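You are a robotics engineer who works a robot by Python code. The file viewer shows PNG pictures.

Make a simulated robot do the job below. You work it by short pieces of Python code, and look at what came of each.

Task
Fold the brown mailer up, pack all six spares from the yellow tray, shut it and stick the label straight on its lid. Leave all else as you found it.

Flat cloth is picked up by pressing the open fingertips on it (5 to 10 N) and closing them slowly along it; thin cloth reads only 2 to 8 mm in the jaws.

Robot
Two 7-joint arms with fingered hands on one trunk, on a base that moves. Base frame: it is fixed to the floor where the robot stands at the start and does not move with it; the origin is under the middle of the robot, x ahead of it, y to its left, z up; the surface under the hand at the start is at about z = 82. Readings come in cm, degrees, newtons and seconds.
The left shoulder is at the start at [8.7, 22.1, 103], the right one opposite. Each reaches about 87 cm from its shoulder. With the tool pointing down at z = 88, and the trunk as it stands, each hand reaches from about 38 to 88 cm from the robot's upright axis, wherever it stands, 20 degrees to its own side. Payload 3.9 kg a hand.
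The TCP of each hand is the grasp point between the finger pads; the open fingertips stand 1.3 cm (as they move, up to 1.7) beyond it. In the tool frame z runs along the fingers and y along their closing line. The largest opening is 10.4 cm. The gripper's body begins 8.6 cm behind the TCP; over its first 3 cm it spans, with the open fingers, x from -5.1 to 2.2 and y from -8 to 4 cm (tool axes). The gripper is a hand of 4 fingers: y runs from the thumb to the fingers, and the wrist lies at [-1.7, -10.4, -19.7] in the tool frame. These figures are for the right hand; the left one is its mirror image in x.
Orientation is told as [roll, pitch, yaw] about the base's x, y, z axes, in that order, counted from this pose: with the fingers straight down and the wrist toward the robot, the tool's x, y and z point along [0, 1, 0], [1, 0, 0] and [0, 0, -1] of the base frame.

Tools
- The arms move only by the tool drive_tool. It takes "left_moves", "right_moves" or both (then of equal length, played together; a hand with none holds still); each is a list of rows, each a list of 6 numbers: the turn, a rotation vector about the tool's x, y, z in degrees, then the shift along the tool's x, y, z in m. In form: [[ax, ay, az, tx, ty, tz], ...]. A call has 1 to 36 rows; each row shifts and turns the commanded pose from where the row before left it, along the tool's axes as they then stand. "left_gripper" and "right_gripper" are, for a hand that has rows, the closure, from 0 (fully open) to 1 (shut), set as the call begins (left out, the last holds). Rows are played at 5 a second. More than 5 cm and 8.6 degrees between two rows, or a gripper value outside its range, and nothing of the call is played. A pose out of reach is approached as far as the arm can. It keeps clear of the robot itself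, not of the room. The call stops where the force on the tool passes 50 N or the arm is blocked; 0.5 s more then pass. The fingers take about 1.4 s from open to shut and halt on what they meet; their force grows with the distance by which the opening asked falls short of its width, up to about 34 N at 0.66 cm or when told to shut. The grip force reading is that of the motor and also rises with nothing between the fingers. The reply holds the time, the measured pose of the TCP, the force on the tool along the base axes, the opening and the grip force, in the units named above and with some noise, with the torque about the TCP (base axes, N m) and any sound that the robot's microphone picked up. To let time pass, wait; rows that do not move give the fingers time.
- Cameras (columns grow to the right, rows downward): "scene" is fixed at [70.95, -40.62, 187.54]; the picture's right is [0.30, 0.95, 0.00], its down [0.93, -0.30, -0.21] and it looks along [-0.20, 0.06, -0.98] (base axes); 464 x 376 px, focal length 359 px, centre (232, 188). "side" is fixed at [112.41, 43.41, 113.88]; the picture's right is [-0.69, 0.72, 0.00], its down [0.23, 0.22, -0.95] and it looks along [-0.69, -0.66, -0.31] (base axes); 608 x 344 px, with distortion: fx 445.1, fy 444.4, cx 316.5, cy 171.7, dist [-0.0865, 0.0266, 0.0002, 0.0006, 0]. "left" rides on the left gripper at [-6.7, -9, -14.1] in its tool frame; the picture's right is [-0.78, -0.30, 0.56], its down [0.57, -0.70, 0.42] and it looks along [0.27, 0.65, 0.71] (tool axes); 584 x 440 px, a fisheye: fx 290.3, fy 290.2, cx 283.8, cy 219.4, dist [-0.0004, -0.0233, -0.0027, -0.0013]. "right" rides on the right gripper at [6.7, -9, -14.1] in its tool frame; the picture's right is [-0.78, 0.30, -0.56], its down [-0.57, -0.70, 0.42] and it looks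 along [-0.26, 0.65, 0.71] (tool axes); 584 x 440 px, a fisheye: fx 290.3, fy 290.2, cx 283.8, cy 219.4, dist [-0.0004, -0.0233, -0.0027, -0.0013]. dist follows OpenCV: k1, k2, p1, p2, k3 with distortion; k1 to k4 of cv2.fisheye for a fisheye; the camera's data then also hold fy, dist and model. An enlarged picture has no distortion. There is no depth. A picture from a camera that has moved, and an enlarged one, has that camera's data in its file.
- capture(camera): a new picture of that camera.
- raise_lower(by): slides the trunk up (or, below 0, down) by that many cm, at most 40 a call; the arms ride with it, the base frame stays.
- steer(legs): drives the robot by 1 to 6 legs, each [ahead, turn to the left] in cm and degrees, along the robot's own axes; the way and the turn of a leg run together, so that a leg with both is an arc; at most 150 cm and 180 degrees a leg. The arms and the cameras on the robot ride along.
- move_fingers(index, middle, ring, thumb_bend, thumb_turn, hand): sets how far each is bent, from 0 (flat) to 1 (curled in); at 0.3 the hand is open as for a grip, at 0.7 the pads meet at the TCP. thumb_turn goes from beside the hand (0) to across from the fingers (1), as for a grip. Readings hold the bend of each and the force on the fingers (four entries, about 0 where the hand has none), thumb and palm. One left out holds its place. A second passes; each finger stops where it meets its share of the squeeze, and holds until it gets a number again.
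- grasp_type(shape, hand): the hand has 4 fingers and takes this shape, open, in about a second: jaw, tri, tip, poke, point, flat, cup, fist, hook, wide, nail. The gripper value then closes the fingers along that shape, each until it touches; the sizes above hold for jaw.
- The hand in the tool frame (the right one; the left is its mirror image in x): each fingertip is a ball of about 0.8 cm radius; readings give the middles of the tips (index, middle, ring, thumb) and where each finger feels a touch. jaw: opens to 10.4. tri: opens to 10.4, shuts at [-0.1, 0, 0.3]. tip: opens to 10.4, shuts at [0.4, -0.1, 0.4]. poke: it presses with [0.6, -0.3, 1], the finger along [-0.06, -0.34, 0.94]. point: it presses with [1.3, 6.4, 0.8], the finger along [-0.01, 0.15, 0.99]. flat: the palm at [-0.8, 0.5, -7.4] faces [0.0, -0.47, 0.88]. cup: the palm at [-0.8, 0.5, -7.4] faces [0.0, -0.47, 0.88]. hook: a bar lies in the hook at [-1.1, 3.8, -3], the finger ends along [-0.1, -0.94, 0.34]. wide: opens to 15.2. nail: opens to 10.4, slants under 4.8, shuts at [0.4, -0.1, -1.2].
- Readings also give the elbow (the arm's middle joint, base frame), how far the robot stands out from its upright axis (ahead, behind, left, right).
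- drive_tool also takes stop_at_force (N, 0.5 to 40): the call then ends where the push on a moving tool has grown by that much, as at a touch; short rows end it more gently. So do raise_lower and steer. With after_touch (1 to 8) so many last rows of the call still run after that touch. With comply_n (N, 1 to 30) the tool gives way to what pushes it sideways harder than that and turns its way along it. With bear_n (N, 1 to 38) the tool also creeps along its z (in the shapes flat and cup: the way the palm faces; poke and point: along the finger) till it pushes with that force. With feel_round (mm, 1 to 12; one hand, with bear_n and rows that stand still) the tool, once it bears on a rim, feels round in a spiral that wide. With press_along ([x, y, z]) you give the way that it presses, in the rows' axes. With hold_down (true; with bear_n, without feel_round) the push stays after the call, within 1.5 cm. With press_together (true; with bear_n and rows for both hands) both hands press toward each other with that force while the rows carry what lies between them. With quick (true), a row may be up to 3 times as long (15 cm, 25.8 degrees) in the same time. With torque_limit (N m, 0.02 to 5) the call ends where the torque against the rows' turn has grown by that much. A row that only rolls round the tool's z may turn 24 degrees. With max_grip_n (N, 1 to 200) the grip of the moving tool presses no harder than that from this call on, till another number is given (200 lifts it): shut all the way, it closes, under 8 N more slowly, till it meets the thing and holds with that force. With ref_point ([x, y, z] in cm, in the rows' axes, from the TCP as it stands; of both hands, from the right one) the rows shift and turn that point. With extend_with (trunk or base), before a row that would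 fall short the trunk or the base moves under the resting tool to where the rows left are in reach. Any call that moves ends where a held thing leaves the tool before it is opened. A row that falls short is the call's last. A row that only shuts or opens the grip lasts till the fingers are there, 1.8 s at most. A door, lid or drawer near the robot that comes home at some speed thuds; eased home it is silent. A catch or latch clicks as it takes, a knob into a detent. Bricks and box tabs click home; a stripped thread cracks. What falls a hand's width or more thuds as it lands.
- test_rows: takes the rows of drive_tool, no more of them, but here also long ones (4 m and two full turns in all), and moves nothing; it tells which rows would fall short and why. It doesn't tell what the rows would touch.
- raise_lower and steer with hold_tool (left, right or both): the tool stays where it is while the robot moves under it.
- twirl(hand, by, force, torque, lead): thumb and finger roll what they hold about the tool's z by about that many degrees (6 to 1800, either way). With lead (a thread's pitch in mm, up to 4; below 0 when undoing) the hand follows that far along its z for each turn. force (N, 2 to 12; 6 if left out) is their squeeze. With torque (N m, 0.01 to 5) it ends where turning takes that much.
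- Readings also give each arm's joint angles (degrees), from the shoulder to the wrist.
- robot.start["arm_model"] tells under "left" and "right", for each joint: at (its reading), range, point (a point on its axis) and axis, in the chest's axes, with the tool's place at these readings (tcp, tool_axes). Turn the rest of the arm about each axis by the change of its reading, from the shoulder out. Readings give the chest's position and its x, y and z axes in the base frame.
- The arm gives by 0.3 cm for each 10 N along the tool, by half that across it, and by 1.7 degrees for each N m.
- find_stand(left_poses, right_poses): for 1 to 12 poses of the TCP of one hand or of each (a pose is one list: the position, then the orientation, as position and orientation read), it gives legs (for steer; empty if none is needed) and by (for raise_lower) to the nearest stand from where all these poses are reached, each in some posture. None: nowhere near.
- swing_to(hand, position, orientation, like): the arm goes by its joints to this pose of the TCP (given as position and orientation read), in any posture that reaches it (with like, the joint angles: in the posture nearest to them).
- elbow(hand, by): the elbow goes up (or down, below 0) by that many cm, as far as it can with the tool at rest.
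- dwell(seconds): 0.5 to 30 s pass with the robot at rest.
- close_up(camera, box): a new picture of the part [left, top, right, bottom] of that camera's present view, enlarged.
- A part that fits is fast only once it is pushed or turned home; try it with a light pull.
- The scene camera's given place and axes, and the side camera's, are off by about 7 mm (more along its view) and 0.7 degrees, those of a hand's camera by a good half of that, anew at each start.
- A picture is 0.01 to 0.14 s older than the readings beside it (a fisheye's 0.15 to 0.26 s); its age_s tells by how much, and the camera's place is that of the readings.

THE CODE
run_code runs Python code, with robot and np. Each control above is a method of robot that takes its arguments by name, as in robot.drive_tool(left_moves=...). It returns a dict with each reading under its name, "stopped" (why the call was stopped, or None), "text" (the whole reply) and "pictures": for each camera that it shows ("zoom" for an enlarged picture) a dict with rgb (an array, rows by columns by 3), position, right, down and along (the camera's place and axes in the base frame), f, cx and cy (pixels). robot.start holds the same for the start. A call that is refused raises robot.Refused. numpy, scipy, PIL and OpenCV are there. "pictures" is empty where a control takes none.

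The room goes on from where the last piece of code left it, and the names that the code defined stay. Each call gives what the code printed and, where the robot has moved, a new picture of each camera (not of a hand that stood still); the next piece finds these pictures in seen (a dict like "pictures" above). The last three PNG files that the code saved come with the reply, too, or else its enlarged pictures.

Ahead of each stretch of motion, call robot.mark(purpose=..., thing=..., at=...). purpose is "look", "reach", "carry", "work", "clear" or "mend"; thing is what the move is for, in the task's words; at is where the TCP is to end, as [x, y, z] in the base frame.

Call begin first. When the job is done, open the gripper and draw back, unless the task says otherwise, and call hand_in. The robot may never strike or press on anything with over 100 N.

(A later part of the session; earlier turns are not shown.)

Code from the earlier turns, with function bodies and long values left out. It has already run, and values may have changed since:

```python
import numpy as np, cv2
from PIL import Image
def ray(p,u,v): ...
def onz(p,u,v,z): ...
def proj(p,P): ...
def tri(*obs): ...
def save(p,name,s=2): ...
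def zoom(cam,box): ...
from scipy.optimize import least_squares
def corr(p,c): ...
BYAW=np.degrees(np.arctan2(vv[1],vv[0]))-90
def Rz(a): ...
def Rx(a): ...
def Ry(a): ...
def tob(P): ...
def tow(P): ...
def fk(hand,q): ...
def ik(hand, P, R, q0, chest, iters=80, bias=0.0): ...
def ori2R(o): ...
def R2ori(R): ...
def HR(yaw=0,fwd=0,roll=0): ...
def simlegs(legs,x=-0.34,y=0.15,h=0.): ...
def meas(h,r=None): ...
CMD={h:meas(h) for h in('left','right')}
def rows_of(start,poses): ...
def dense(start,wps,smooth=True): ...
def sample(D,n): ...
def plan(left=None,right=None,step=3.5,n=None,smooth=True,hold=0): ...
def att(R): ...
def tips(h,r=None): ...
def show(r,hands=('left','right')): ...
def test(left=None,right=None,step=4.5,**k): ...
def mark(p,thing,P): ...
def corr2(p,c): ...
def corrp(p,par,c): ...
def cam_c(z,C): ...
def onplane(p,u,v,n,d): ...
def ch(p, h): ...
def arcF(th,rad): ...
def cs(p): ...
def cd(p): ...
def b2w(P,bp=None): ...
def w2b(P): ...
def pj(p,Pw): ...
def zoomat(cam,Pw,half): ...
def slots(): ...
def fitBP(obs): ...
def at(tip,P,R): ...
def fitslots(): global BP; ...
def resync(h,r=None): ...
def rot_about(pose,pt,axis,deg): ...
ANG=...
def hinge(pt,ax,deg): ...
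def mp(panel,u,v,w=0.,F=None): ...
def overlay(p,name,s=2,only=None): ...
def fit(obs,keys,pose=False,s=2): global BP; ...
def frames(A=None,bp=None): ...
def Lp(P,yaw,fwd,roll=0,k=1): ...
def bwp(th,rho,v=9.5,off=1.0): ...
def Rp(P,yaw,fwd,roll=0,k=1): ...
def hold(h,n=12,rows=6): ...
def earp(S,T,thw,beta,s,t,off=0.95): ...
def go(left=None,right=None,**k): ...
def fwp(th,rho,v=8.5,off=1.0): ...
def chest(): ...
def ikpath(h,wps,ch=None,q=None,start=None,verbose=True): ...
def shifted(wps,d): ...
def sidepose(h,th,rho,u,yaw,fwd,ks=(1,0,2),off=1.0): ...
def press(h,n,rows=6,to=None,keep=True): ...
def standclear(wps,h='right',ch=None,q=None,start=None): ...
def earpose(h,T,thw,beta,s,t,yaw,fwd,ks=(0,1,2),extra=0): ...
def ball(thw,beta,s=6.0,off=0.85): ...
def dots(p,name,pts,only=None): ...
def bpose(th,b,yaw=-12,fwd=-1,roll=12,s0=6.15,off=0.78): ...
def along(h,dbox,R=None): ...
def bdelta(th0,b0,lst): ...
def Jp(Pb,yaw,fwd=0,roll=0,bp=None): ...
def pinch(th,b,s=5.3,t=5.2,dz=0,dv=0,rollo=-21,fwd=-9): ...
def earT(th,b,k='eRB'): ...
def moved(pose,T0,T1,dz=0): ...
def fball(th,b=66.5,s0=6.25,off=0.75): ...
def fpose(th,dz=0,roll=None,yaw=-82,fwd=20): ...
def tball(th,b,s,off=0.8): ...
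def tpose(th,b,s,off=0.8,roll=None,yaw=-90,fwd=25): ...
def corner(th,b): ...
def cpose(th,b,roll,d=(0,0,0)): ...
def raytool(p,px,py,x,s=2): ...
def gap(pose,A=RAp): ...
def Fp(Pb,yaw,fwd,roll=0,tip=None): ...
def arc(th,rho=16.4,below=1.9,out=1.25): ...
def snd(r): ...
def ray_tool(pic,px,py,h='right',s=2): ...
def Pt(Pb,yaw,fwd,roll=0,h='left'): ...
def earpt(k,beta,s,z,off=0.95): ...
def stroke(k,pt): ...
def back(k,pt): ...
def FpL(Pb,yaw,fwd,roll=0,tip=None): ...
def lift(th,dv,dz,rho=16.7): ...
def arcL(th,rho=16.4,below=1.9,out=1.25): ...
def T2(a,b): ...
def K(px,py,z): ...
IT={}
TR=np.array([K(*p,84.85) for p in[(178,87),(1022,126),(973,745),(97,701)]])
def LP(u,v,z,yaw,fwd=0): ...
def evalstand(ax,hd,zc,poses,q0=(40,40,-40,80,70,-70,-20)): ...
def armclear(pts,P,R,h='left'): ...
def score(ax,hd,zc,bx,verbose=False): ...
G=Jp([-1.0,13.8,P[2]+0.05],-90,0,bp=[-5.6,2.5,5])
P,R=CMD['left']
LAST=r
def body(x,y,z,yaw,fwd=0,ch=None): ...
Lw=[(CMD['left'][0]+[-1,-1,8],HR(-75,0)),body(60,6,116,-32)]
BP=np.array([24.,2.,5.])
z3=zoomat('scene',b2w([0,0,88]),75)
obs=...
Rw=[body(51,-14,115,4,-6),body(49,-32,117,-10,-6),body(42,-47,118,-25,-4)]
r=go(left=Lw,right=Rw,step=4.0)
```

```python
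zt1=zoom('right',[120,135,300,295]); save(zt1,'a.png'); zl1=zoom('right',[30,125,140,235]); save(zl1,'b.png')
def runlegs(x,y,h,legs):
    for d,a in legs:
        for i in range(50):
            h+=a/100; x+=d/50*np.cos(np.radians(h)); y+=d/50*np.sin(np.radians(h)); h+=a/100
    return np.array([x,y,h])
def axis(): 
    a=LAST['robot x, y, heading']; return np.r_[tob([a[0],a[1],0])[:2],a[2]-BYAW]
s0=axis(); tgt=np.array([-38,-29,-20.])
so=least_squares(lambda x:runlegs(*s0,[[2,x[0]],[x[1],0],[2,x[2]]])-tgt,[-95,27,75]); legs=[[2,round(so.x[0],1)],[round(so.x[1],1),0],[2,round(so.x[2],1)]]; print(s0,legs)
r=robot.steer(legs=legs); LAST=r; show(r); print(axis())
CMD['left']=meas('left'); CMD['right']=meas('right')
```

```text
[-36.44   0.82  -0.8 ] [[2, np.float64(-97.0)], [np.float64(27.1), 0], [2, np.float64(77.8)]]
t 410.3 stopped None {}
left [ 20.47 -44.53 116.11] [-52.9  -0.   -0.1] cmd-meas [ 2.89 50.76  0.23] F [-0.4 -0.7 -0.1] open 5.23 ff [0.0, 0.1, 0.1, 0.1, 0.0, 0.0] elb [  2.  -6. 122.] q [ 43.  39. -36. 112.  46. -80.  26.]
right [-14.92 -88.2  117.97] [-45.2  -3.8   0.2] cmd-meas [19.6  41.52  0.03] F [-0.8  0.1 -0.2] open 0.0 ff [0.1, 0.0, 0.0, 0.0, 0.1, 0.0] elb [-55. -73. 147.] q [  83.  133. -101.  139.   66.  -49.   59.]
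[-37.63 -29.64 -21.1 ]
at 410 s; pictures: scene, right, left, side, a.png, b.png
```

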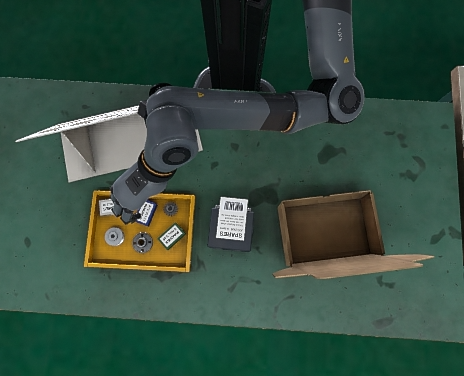

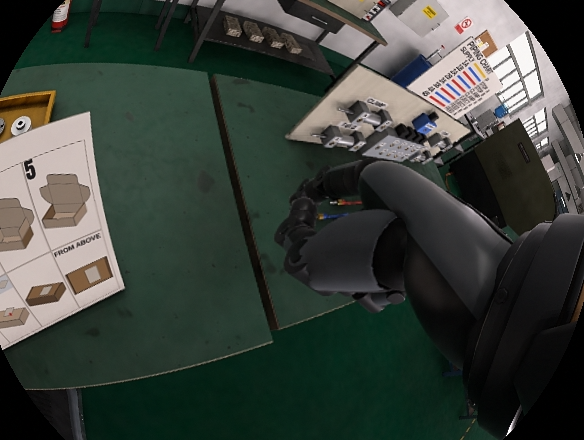

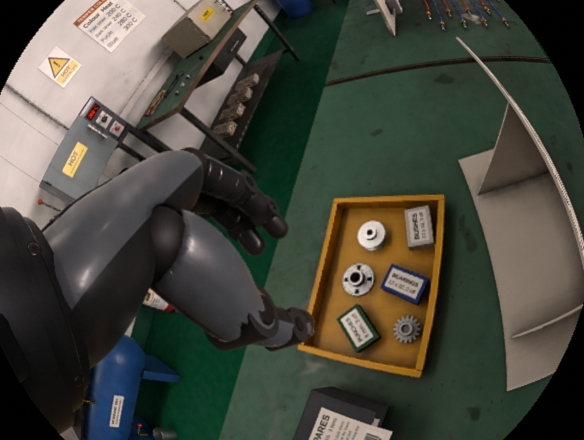

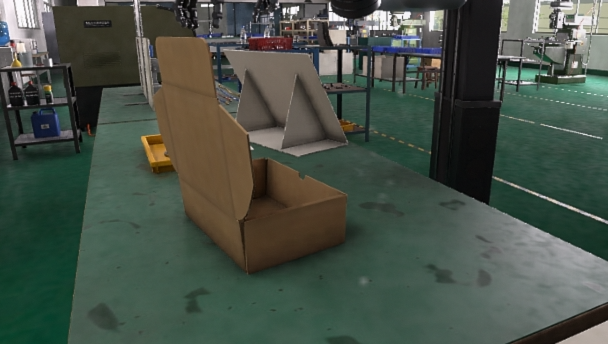

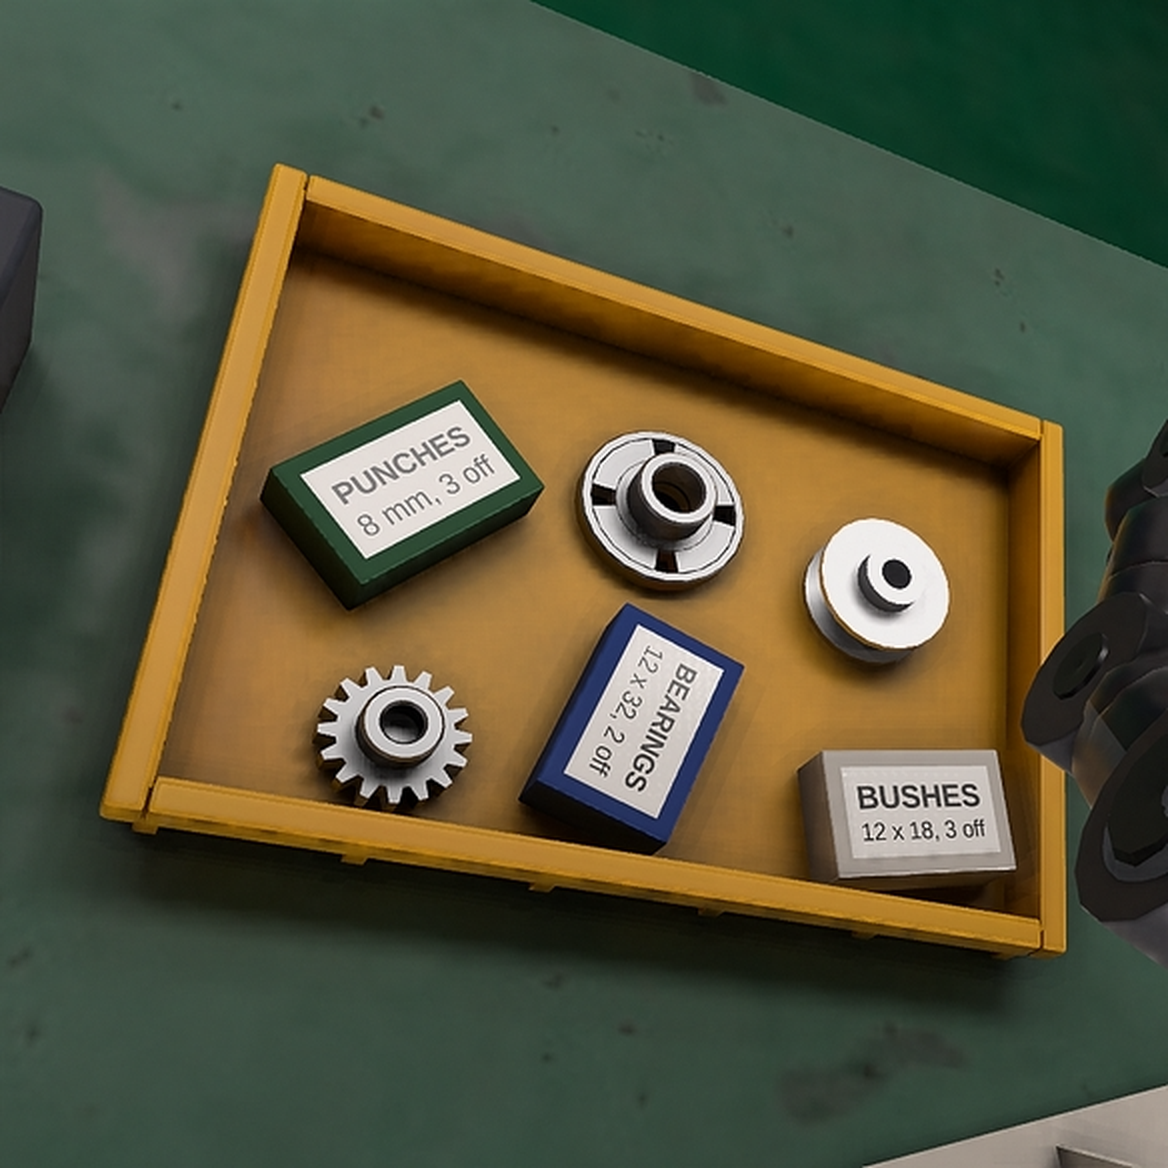

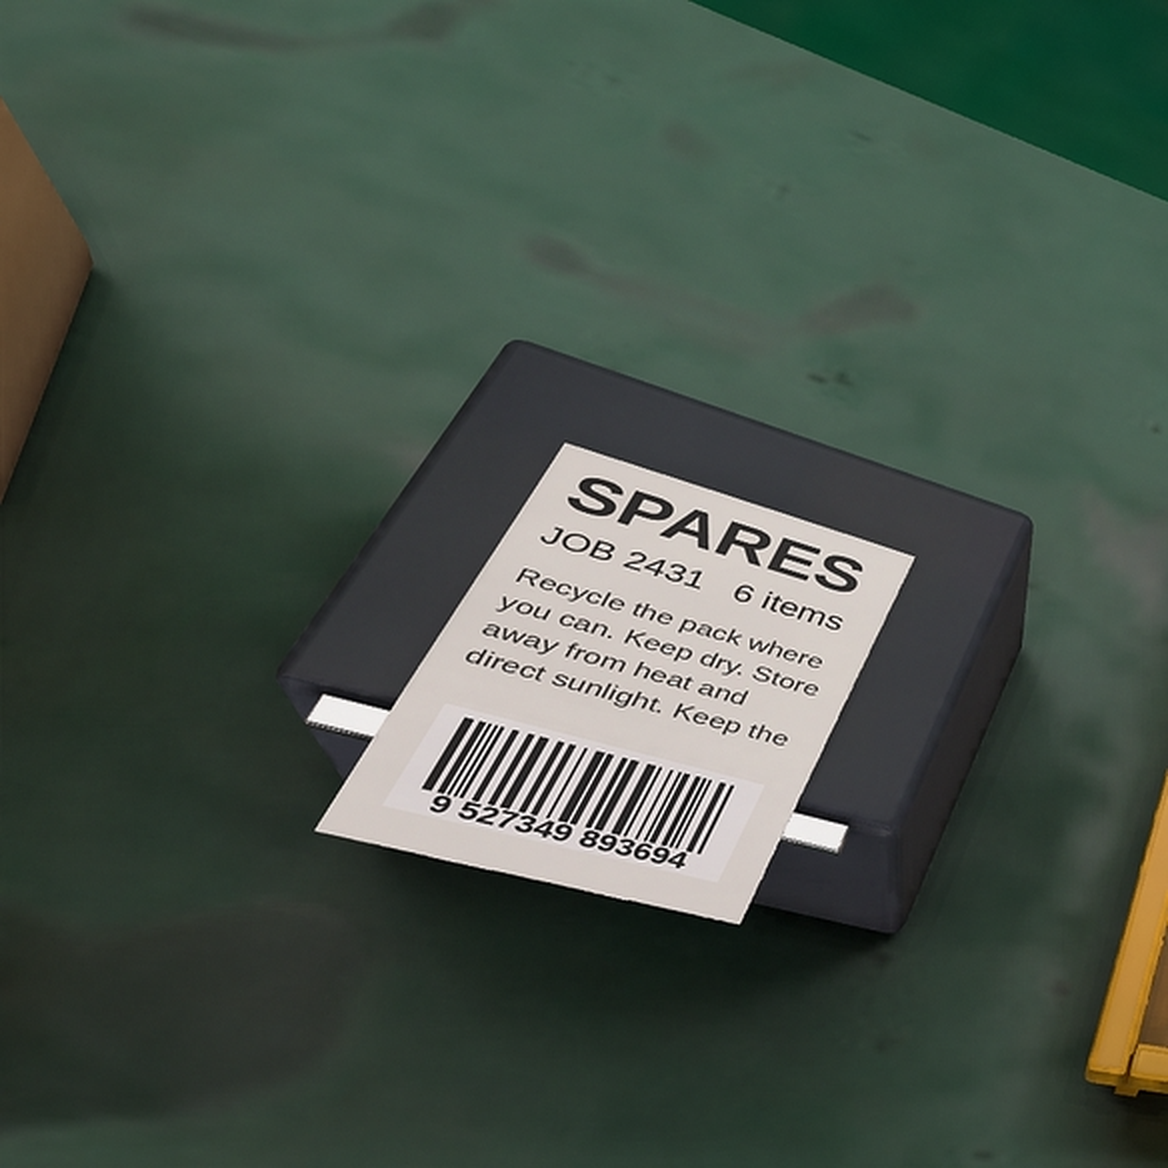

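```python
mark('reach','PUNCHES carton in the yellow tray',CMD['left'][0]+[0,0,-18])
r=robot.grasp_type(shape='tri',hand='left'); LAST=r
r=robot.raise_lower(by=-18); LAST=r; show(r); CMD['left']=meas('left'); CMD['right']=meas('right'); print(r['left_fingertips'],chest())
zt2=zoomat('left',np.array([25,-53,84.]),120)
im=np.array(Image.fromarray(zt2['rgb']).resize((1168,1168),Image.LANCZOS))
def drawitems(pic,name,s=2,extra=()):
    im=np.array(Image.fromarray(pic['rgb']).resize((int(pic['rgb'].shape[1]*s),int(pic['rgb'].shape[0]*s)),Image.LANCZOS))
    def pl(Q,c=(0,255,255)): cv2.polylines(im,[(pj(pic,np.array(Q))*s*8).astype(np.int32)],True,c,1,cv2.LINE_AA,3)
    for n in('bush','bear','pun'): pl(IT[n]['Q'])
    a=np.linspace(0,2*np.pi,30)
    for n,r_,z in(('pulley',2.6,83.9),('pulley',1.2,84.86),('flange',2.95,83.1),('flange',1.36,84.48),('gear',2.2,83.2),('gear',1.14,84.3)):
        c=IT[n]['c']; pl(np.c_[c[0]+r_*np.cos(a),c[1]+r_*np.sin(a),0*a+z])
    pl(TR)
    for X in extra: pl(np.c_[X[0]+.8*np.cos(a),X[1]+.8*np.sin(a),0*a+X[2]],(255,0,255))
    Image.fromarray(im).save(name)
drawitems(zt2,'a.png')
```

```text
t 414.1 stopped None {}
left [ 20.59 -44.66  98.35] [-52.9  -0.   -0.1] cmd-meas [-0.12  0.13 17.76] F [-0.4  0.5 -0.4] open 9.46 ff [0.1, 0.0, 0.1, 0.1, 0.1, 0.0] elb [  3.  -6. 104.] q [ 43.  39. -36. 111.  46. -80.  26.]
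right [-14.93 -88.2  100.02] [-45.2  -3.8   0.2] cmd-meas [ 0.01  0.   17.95] F [ 0.6 -0.6  0.1] open 0.0 ff [0.0, 0.0, 0.0, 0.0, 0.0, 0.0] elb [-55. -74. 129.] q [  84.  133. -101.  139.   66.  -49.   59.]
[[-1.25, 5.9, 0.34], [1.1, 6.05, 0.44], [2.98, -0.67, -5.4], [-0.02, -6.01, 0.09]] (array([-37.71, -29.31, 118.19]), np.float64(-21.103391832295706))
at 415 s; pictures: scene, right, left, side, a.png
```

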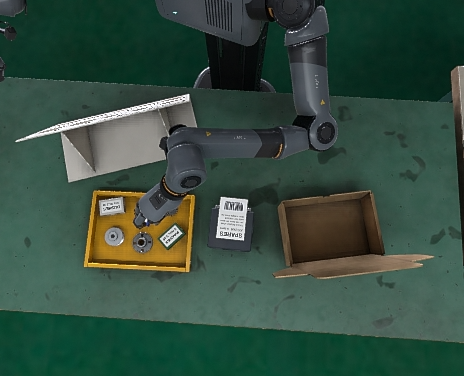

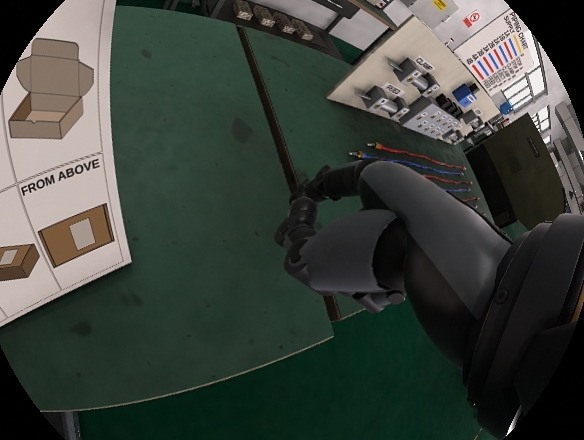

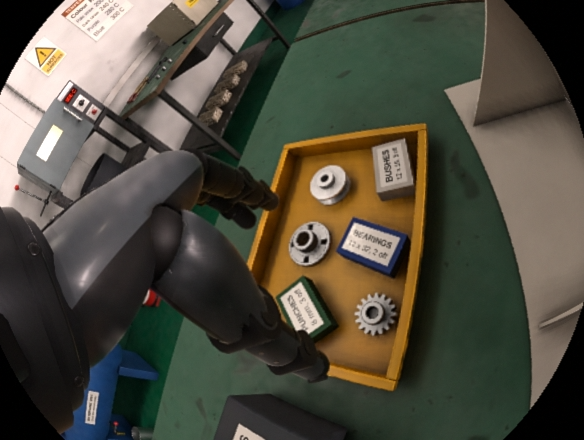

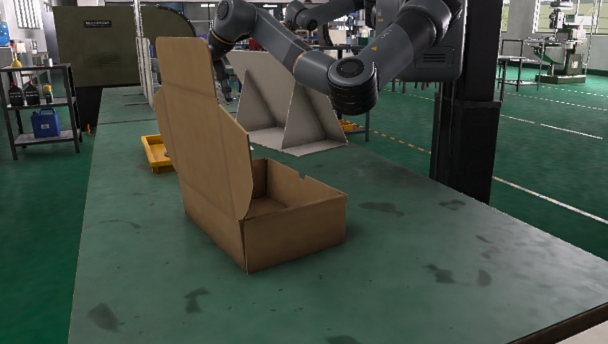

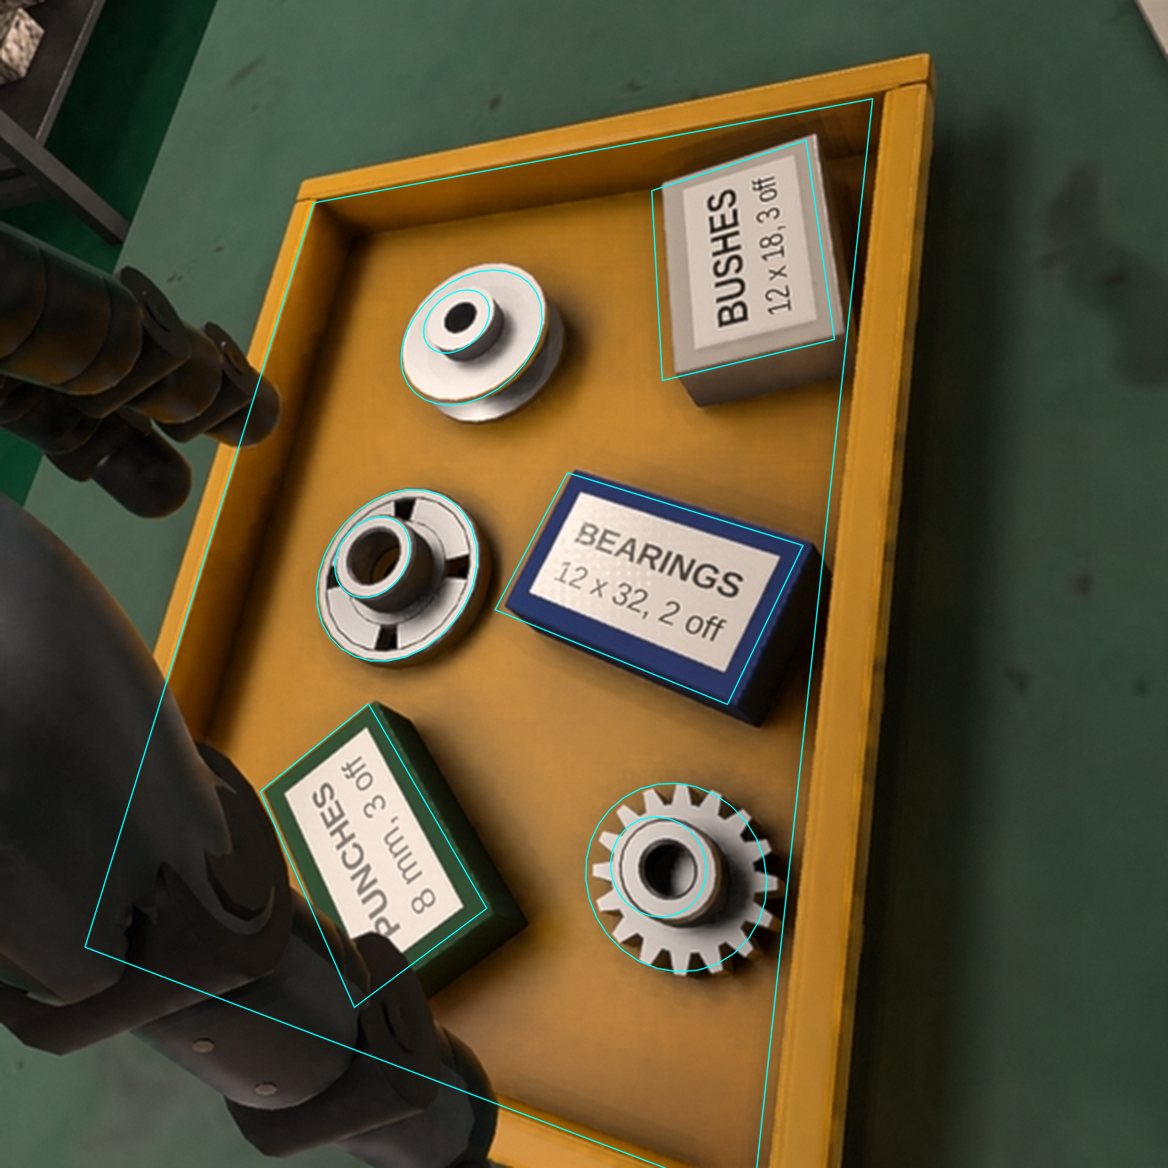

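```python
c=IT['pun']['c']
W=[LP(c[0]-1.5,c[1]-0.1,91.5,-47.5),LP(c[0],c[1],86.8,-46.4)]
mark('reach','PUNCHES carton',np.r_[c[:2],84.05])
r=go(left=W,step=3.0,lg=0.2,max_grip_n=14); print(r['left_fingertips'])
zt2=zoomat('left',np.r_[c[:2],85.],90); drawitems(zt2,'a.png',extra=[np.r_[t[:2],84.4] for t in tips('left')[[0,1,3]]])
```

```text
t 417.2 stopped None {}
left [ 27.24 -43.86  86.63] [-46.3   0.   -0.3] cmd-meas [ 0.02 -0.04  0.17] F [-0.1 -0.4  0.5] open 8.42 ff [0.0, 0.0, 0.0, 0.0, 0.0, 0.0] elb [  1.  -7. 101.] q [ 39.  34. -41.  93.  38. -65.  23.]
  > left joints allow a turn about the tool's z of: [90.0, -130.0]
[[-1.11, 4.94, 0.47], [1.07, 4.89, 0.31], [2.98, -0.67, -5.4], [-0.01, -5.02, 0.35]]
at 417 s; pictures: scene, left, side, a.png
```

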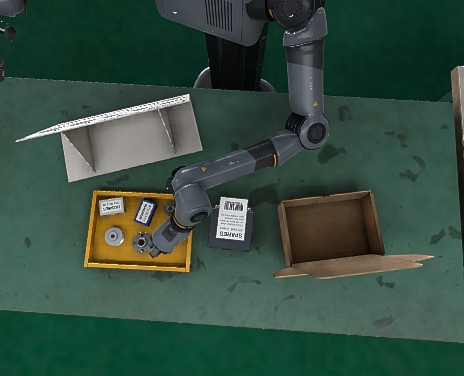

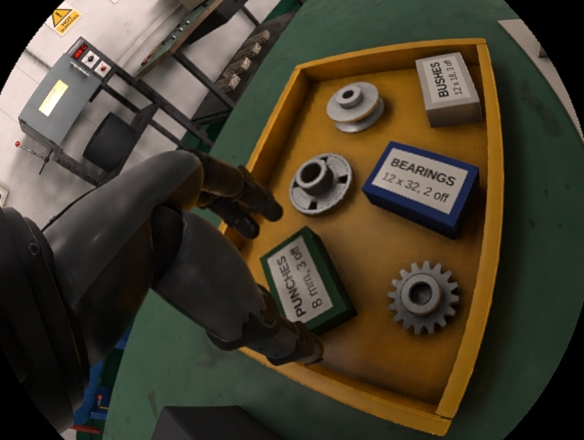

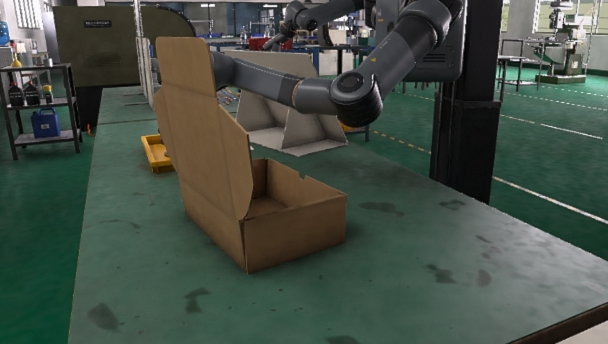

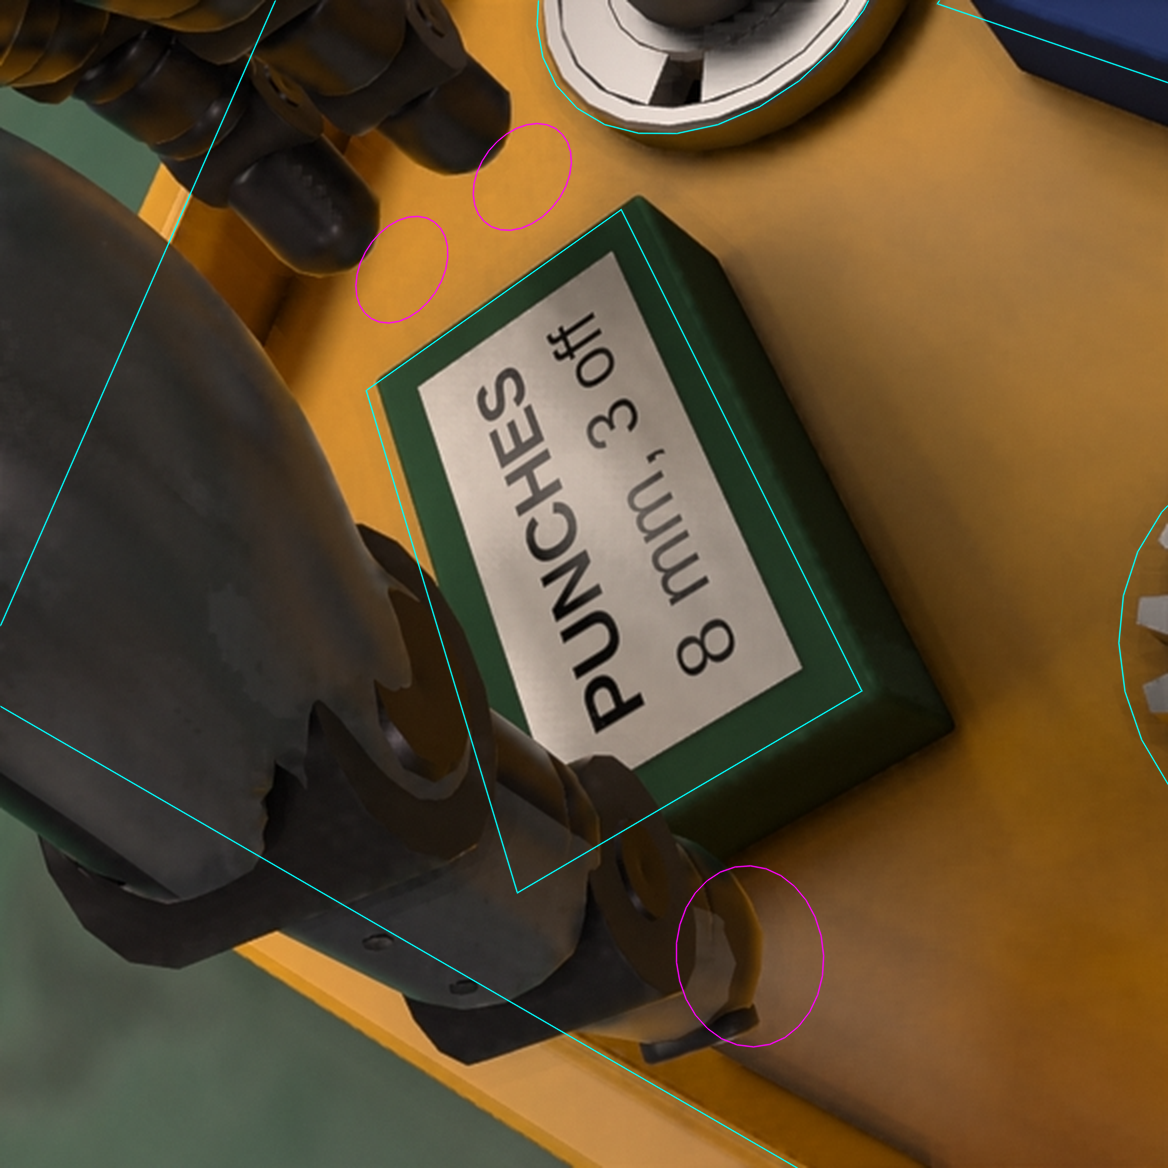

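```python
def grip(n=14,rows=6):
    r=go(left=[CMD['left']],n=1,lg=1.0,max_grip_n=n,check=False,quiet=True)
    if r['left_gripper_force']<0.8*n or min(r['left_finger forces'][4],max(r['left_finger forces'][:2]))<1:
        r=go(left=[CMD['left']],n=rows,lg=1.0,max_grip_n=n,check=False,quiet=True)
    show(r,['left']); print('tips',r['left_fingertips'],'grip',r['left_gripper_force']); return r
G=LP(c[0]+0.05,c[1]-0.3,84.05,-46.4)
r=go(left=[G],n=3,stop_at_force=5)
if not r['stopped']: r=grip(14)
```

```text
t 418.7 stopped None {}
left [ 27.35 -44.17  83.87] [-46.3   0.   -0.3] cmd-meas [-0.04 -0.02  0.18] F [ 0.3 -0.3 -0.2] open 8.42 ff [0.1, 0.1, 0.1, 0.0, 0.0, 0.1] elb [  0.  -8. 101.] q [ 38.  33. -42.  89.  36. -61.  23.]
  > left joints allow a turn about the tool's z of: [80.0, -120.0]
t 420.0 stopped None {}
left [ 27.34 -44.18  83.86] [-46.3   0.   -0.3] cmd-meas [-0.03 -0.02  0.19] F [0.2 0.4 0. ] open 6.57 ff [5.0, 3.5, 0.0, 0.1, 8.6, 0.0] elb [  0.  -8. 101.] q [ 38.  33. -42.  89.  36. -61.  23.]
  > left_mean force: [-0.18, 0.0, -0.24]
  > left_touch: [[-1.07, 3.21, 0.42], [1.13, 3.16, 0.41], -, [-0.02, -3.77, 0.28]]
  > right_mean force: [0.14, -0.04, 0.05]
  > left joints allow a turn about the tool's z of: [80.0, -120.0]
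tips [[-0.99, 3.83, 0.37], [1.02, 3.78, 0.39], [2.99, -0.7, -5.66], [0.0, -4.44, 0.28]] grip 13.6
at 420 s; pictures: scene, left, side
```

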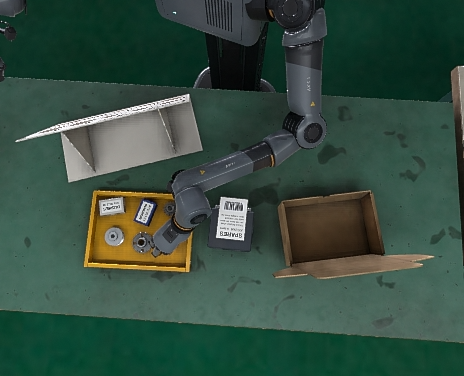

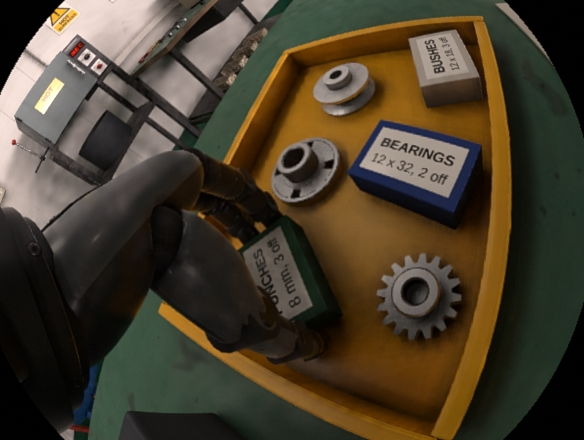

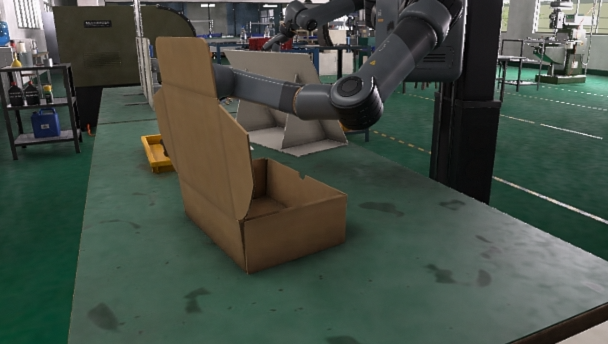

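```python
def carry(slot,zend,thing,yawb=0,zc=94.0):
    P,R=CMD['left']; y0=att(R)[0]; yb=BP[2]+yawb; T=b2w([slot[0],slot[1],0])
    W=[(P+[0,0,4.0],R),(np.array([P[0]+(25-P[0])*0.35,P[1]+4,zc-1.5]),HR(y0+(yb-y0)*0.15,0)),(np.array([25,-26,zc+0.6]),HR(y0+(yb-y0)*0.55,-6)),
       (np.array([T[0]-0.2,T[1]-4,zc]),HR(yb-3,-3)),(np.array([T[0],T[1],zc-3.5]),HR(yb,0)),(np.array([T[0],T[1],zend+1.3]),HR(yb,0))]
    mark('carry',thing,np.r_[T[:2],zend])
    r=go(left=W,step=3.4); return r,(np.array([T[0],T[1],zend-0.6]),HR(yb,0))
r,G=carry((0.5,1.25),83.75,'PUNCHES carton')
z3=zoomat('scene',b2w([0,0,88]),75); save(z3,'b.png')
```

```text
t 424.1 stopped None {}
left [25.07  2.42 84.82] [ 7.4 -0.2 -0.2] cmd-meas [ 0.37 -0.03  0.23] F [-0.3 -0.7  0. ] open 6.55 ff [7.1, 6.2, 0.0, 0.0, 13.2, 0.0] elb [-19.  12. 101.] q [-16.  52.   9. 112.  31. -66.  40.]
  > left_touch: [[-1.06, 3.21, 0.37], [1.06, 3.19, 0.42], -, [0.08, -3.78, 0.18]]
  > left joints allow a turn about the tool's z of: [210.0, -80.0]
at 424 s; pictures: scene, left, side, b.png
```

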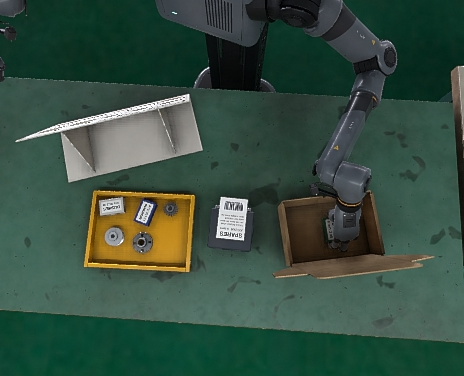

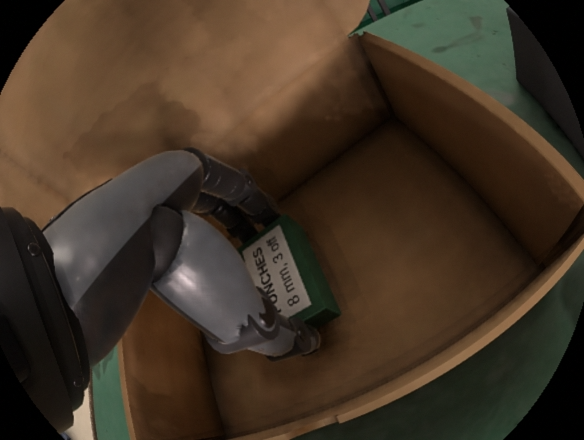

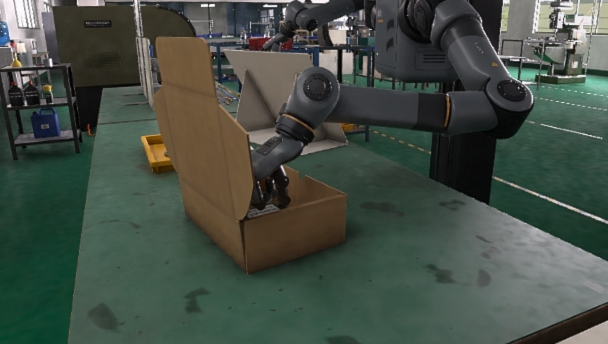

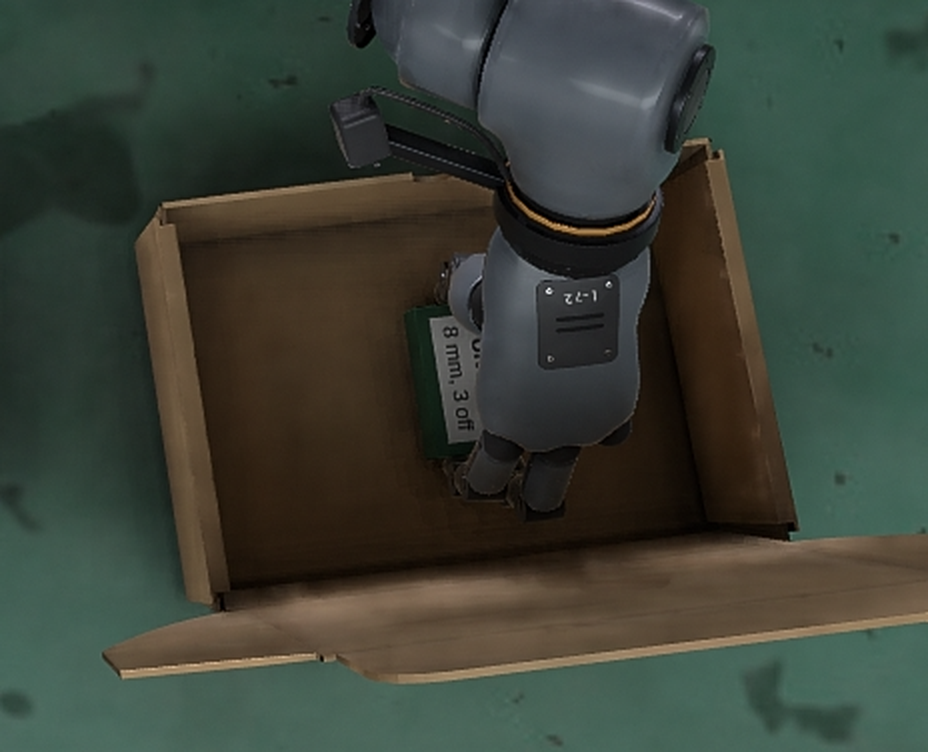

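```python
def setdown(G,gopen):
    r=go(left=[G],n=4,stop_at_force=2.5,check=False)
    r=go(left=[CMD['left']],n=1,lg=gopen,check=False,quiet=True)
    if max(r['left_finger forces'])>0.8: r=go(left=[CMD['left']],n=3,lg=gopen,check=False,quiet=True)
    print('open',r['left_fingertips'],r['left_finger forces'],r['t']); CMD['left']=meas('left'); return r
def back(c,yaw,thing,zend=89.0,zc=93.5):
    P,R=CMD['left']; y0=att(R)[0]
    W=[(np.array([P[0],P[1],zc-4]),R),(np.array([P[0]-0.2,P[1]-3.5,zc]),HR(y0-3,-3)),(np.array([25,-26,zc+0.5]),HR(y0+(yaw-y0)*0.42,-6)),
       (np.array([c[0]+(25-c[0])*0.3,c[1]+4,zc-1.5]),HR(y0+(yaw-y0)*0.88,0)),(np.array([c[0],c[1],zend]),HR(yaw,0))]
    mark('reach',thing,np.r_[c[:2],84.0])
    return go(left=W,step=3.8)
r=setdown(G,0.2)
c=IT['bear']['c']+[-0.15,-0.05,0]
r=back(c,-108.9,'BEARINGS carton')
zt2=zoomat('left',np.r_[c[:2],85.],100); P,R=meas('left'); drawitems(zt2,'a.png',extra=[np.r_[(P+R@np.array(t))[:2],84.4] for t in([-1.05,3.8,0],[1.05,3.8,0],[0,-3.8,0])])
z3=zoomat('scene',b2w([0,0,88]),75); overlay(z3,'b.png',only=['fw','oL','oR','bw'])
```

```text
t 425.5 stopped stopped in row 4 (left hand): the force on the tool changed by as much as was asked; the commanded pose now lies on the row's line, as far along as the tool got {}
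left [25.37  2.38 83.68] [ 7.4 -0.2 -0.2] cmd-meas [0. 0. 0.] F [ 0.1 -0.3 -0.9] open 6.32 ff [7.8, 5.9, 0.1, 0.0, 13.7, 0.0] elb [-19.  12. 101.] q [-16.  51.   8. 111.  30. -65.  40.]
  > left_touch: [[-0.99, 3.17, 0.35], [1.11, 3.19, 0.41], -, [-0.09, -3.84, 0.34]]
  > left joints allow a turn about the tool's z of: [200.0, -80.0]
  > stopped in row 4 (left hand): the force on the tool changed by as much as was asked; the commanded pose now lies on the row's line, as far along as the tool got
open [[-1.1, 4.89, 0.39], [1.05, 4.98, 0.38], [3.0, -0.66, -5.49], [-0.11, -5.09, 0.29]] [0.0, 0.0, 0.0, 0.1, 0.0, 0.0] 426.8
t 431.4 stopped None {}
left [ 20.05 -51.86  88.76] [-109.1   -0.3    0.2] cmd-meas [ 0.2  -0.07  0.24] F [-0.6 -0.2  0.2] open 8.23 ff [0.0, 0.1, 0.0, 0.0, 0.0, 0.0] elb [  4. -15. 105.] q [ 54.  25. -39.  76.  78. -76. -44.]
  > left joints allow a turn about the tool's z of: [40.0, -160.0]
at 431 s; pictures: scene, left, side, a.png, b.png
```

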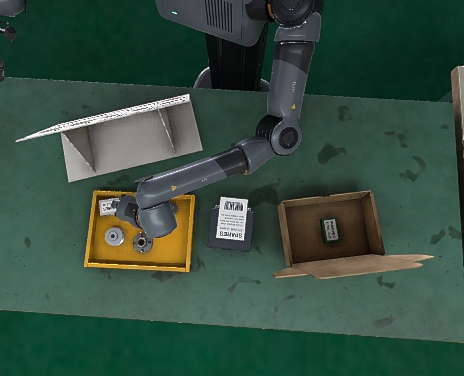

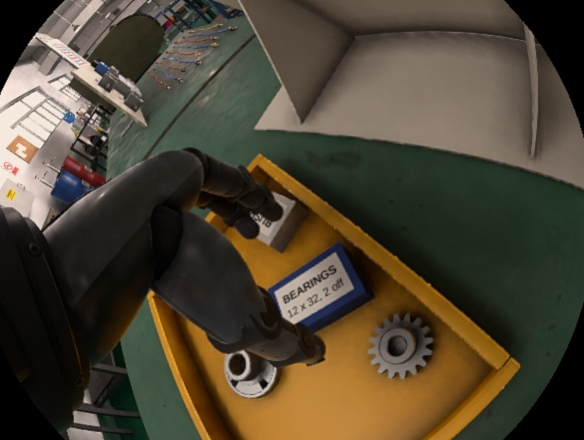

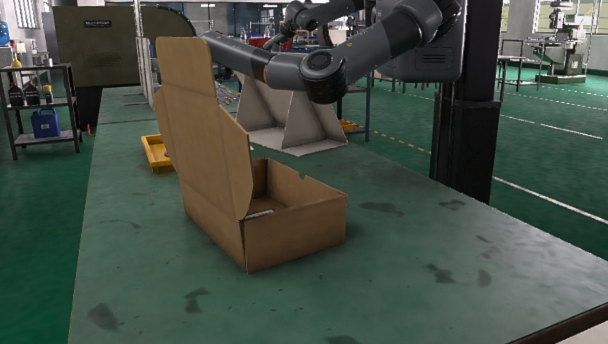

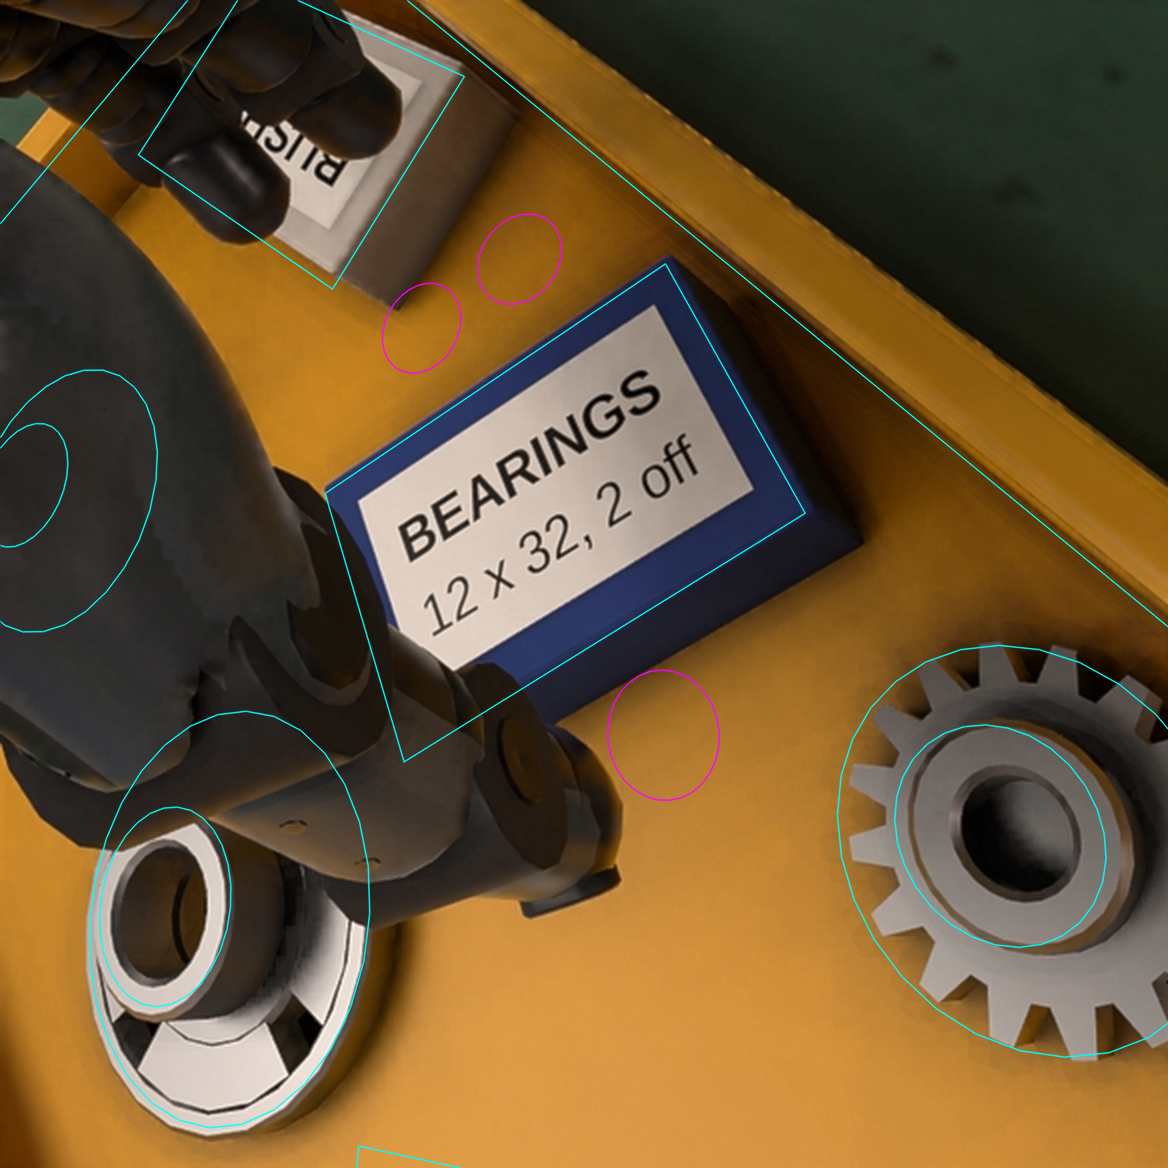

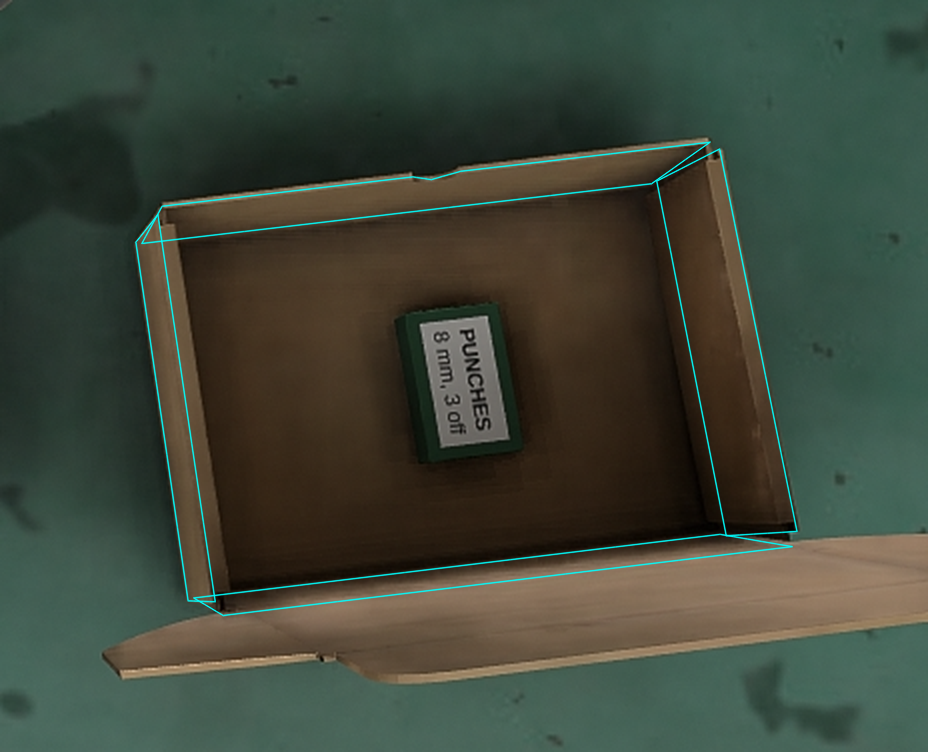

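```python
Q=np.array([w2b(tob(onz(z3,a/2,b/2,84.4))) for a,b in((407,312),(500,303),(523,451),(428,463))]); print(Q.round(2))
CMD['left']=meas('left')
r=go(left=[LP(c[0],c[1],87.2,-108.9),LP(c[0],c[1],84.05,-108.9)],n=6,lg=0.44)
assert np.linalg.norm(r['left_ft_force'])<3
r=grip(14)
```

```text
[[-3.44 -0.91 84.4 ]
 [-3.35  3.52 84.4 ]
 [ 3.62  3.36 84.4 ]
 [ 3.65 -1.13 84.4 ]]
t 433.1 stopped None {}
left [ 20.28 -51.96  84.09] [-109.    -0.1   -0.3] cmd-meas [-0.02  0.02 -0.04] F [0.4 0.3 0.7] open 5.77 ff [0.0, 0.0, 0.1, 0.0, 0.0, 0.0] elb [  3. -16. 104.] q [ 52.  22. -41.  71.  77. -73. -48.]
  > left joints allow a turn about the tool's z of: [30.0, -170.0]
t 434.6 stopped None {}
left [ 20.28 -51.94  84.09] [-109.    -0.1   -0.3] cmd-meas [-0.02  0.   -0.04] F [ 0.2 -0.3  0.7] open 3.85 ff [7.2, 7.2, 0.0, 0.0, 14.3, 0.1] elb [  3. -16. 104.] q [ 52.  22. -41.  71.  77. -73. -48.]
  > left_mean force: [0.05, 0.01, 0.04]
  > left_touch: [[-0.79, 2.13, 0.43], [1.13, 2.19, 0.42], -, [0.04, -2.32, 0.33]]
  > right_mean force: [-0.02, 0.06, -0.06]
  > left joints allow a turn about the tool's z of: [30.0, -170.0]
tips [[-0.92, 2.73, 0.41], [1.11, 2.7, 0.42], [2.97, -0.71, -5.9], [0.1, -2.91, 0.32]] grip 14.5
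at 435 s; pictures: scene, left, side
```

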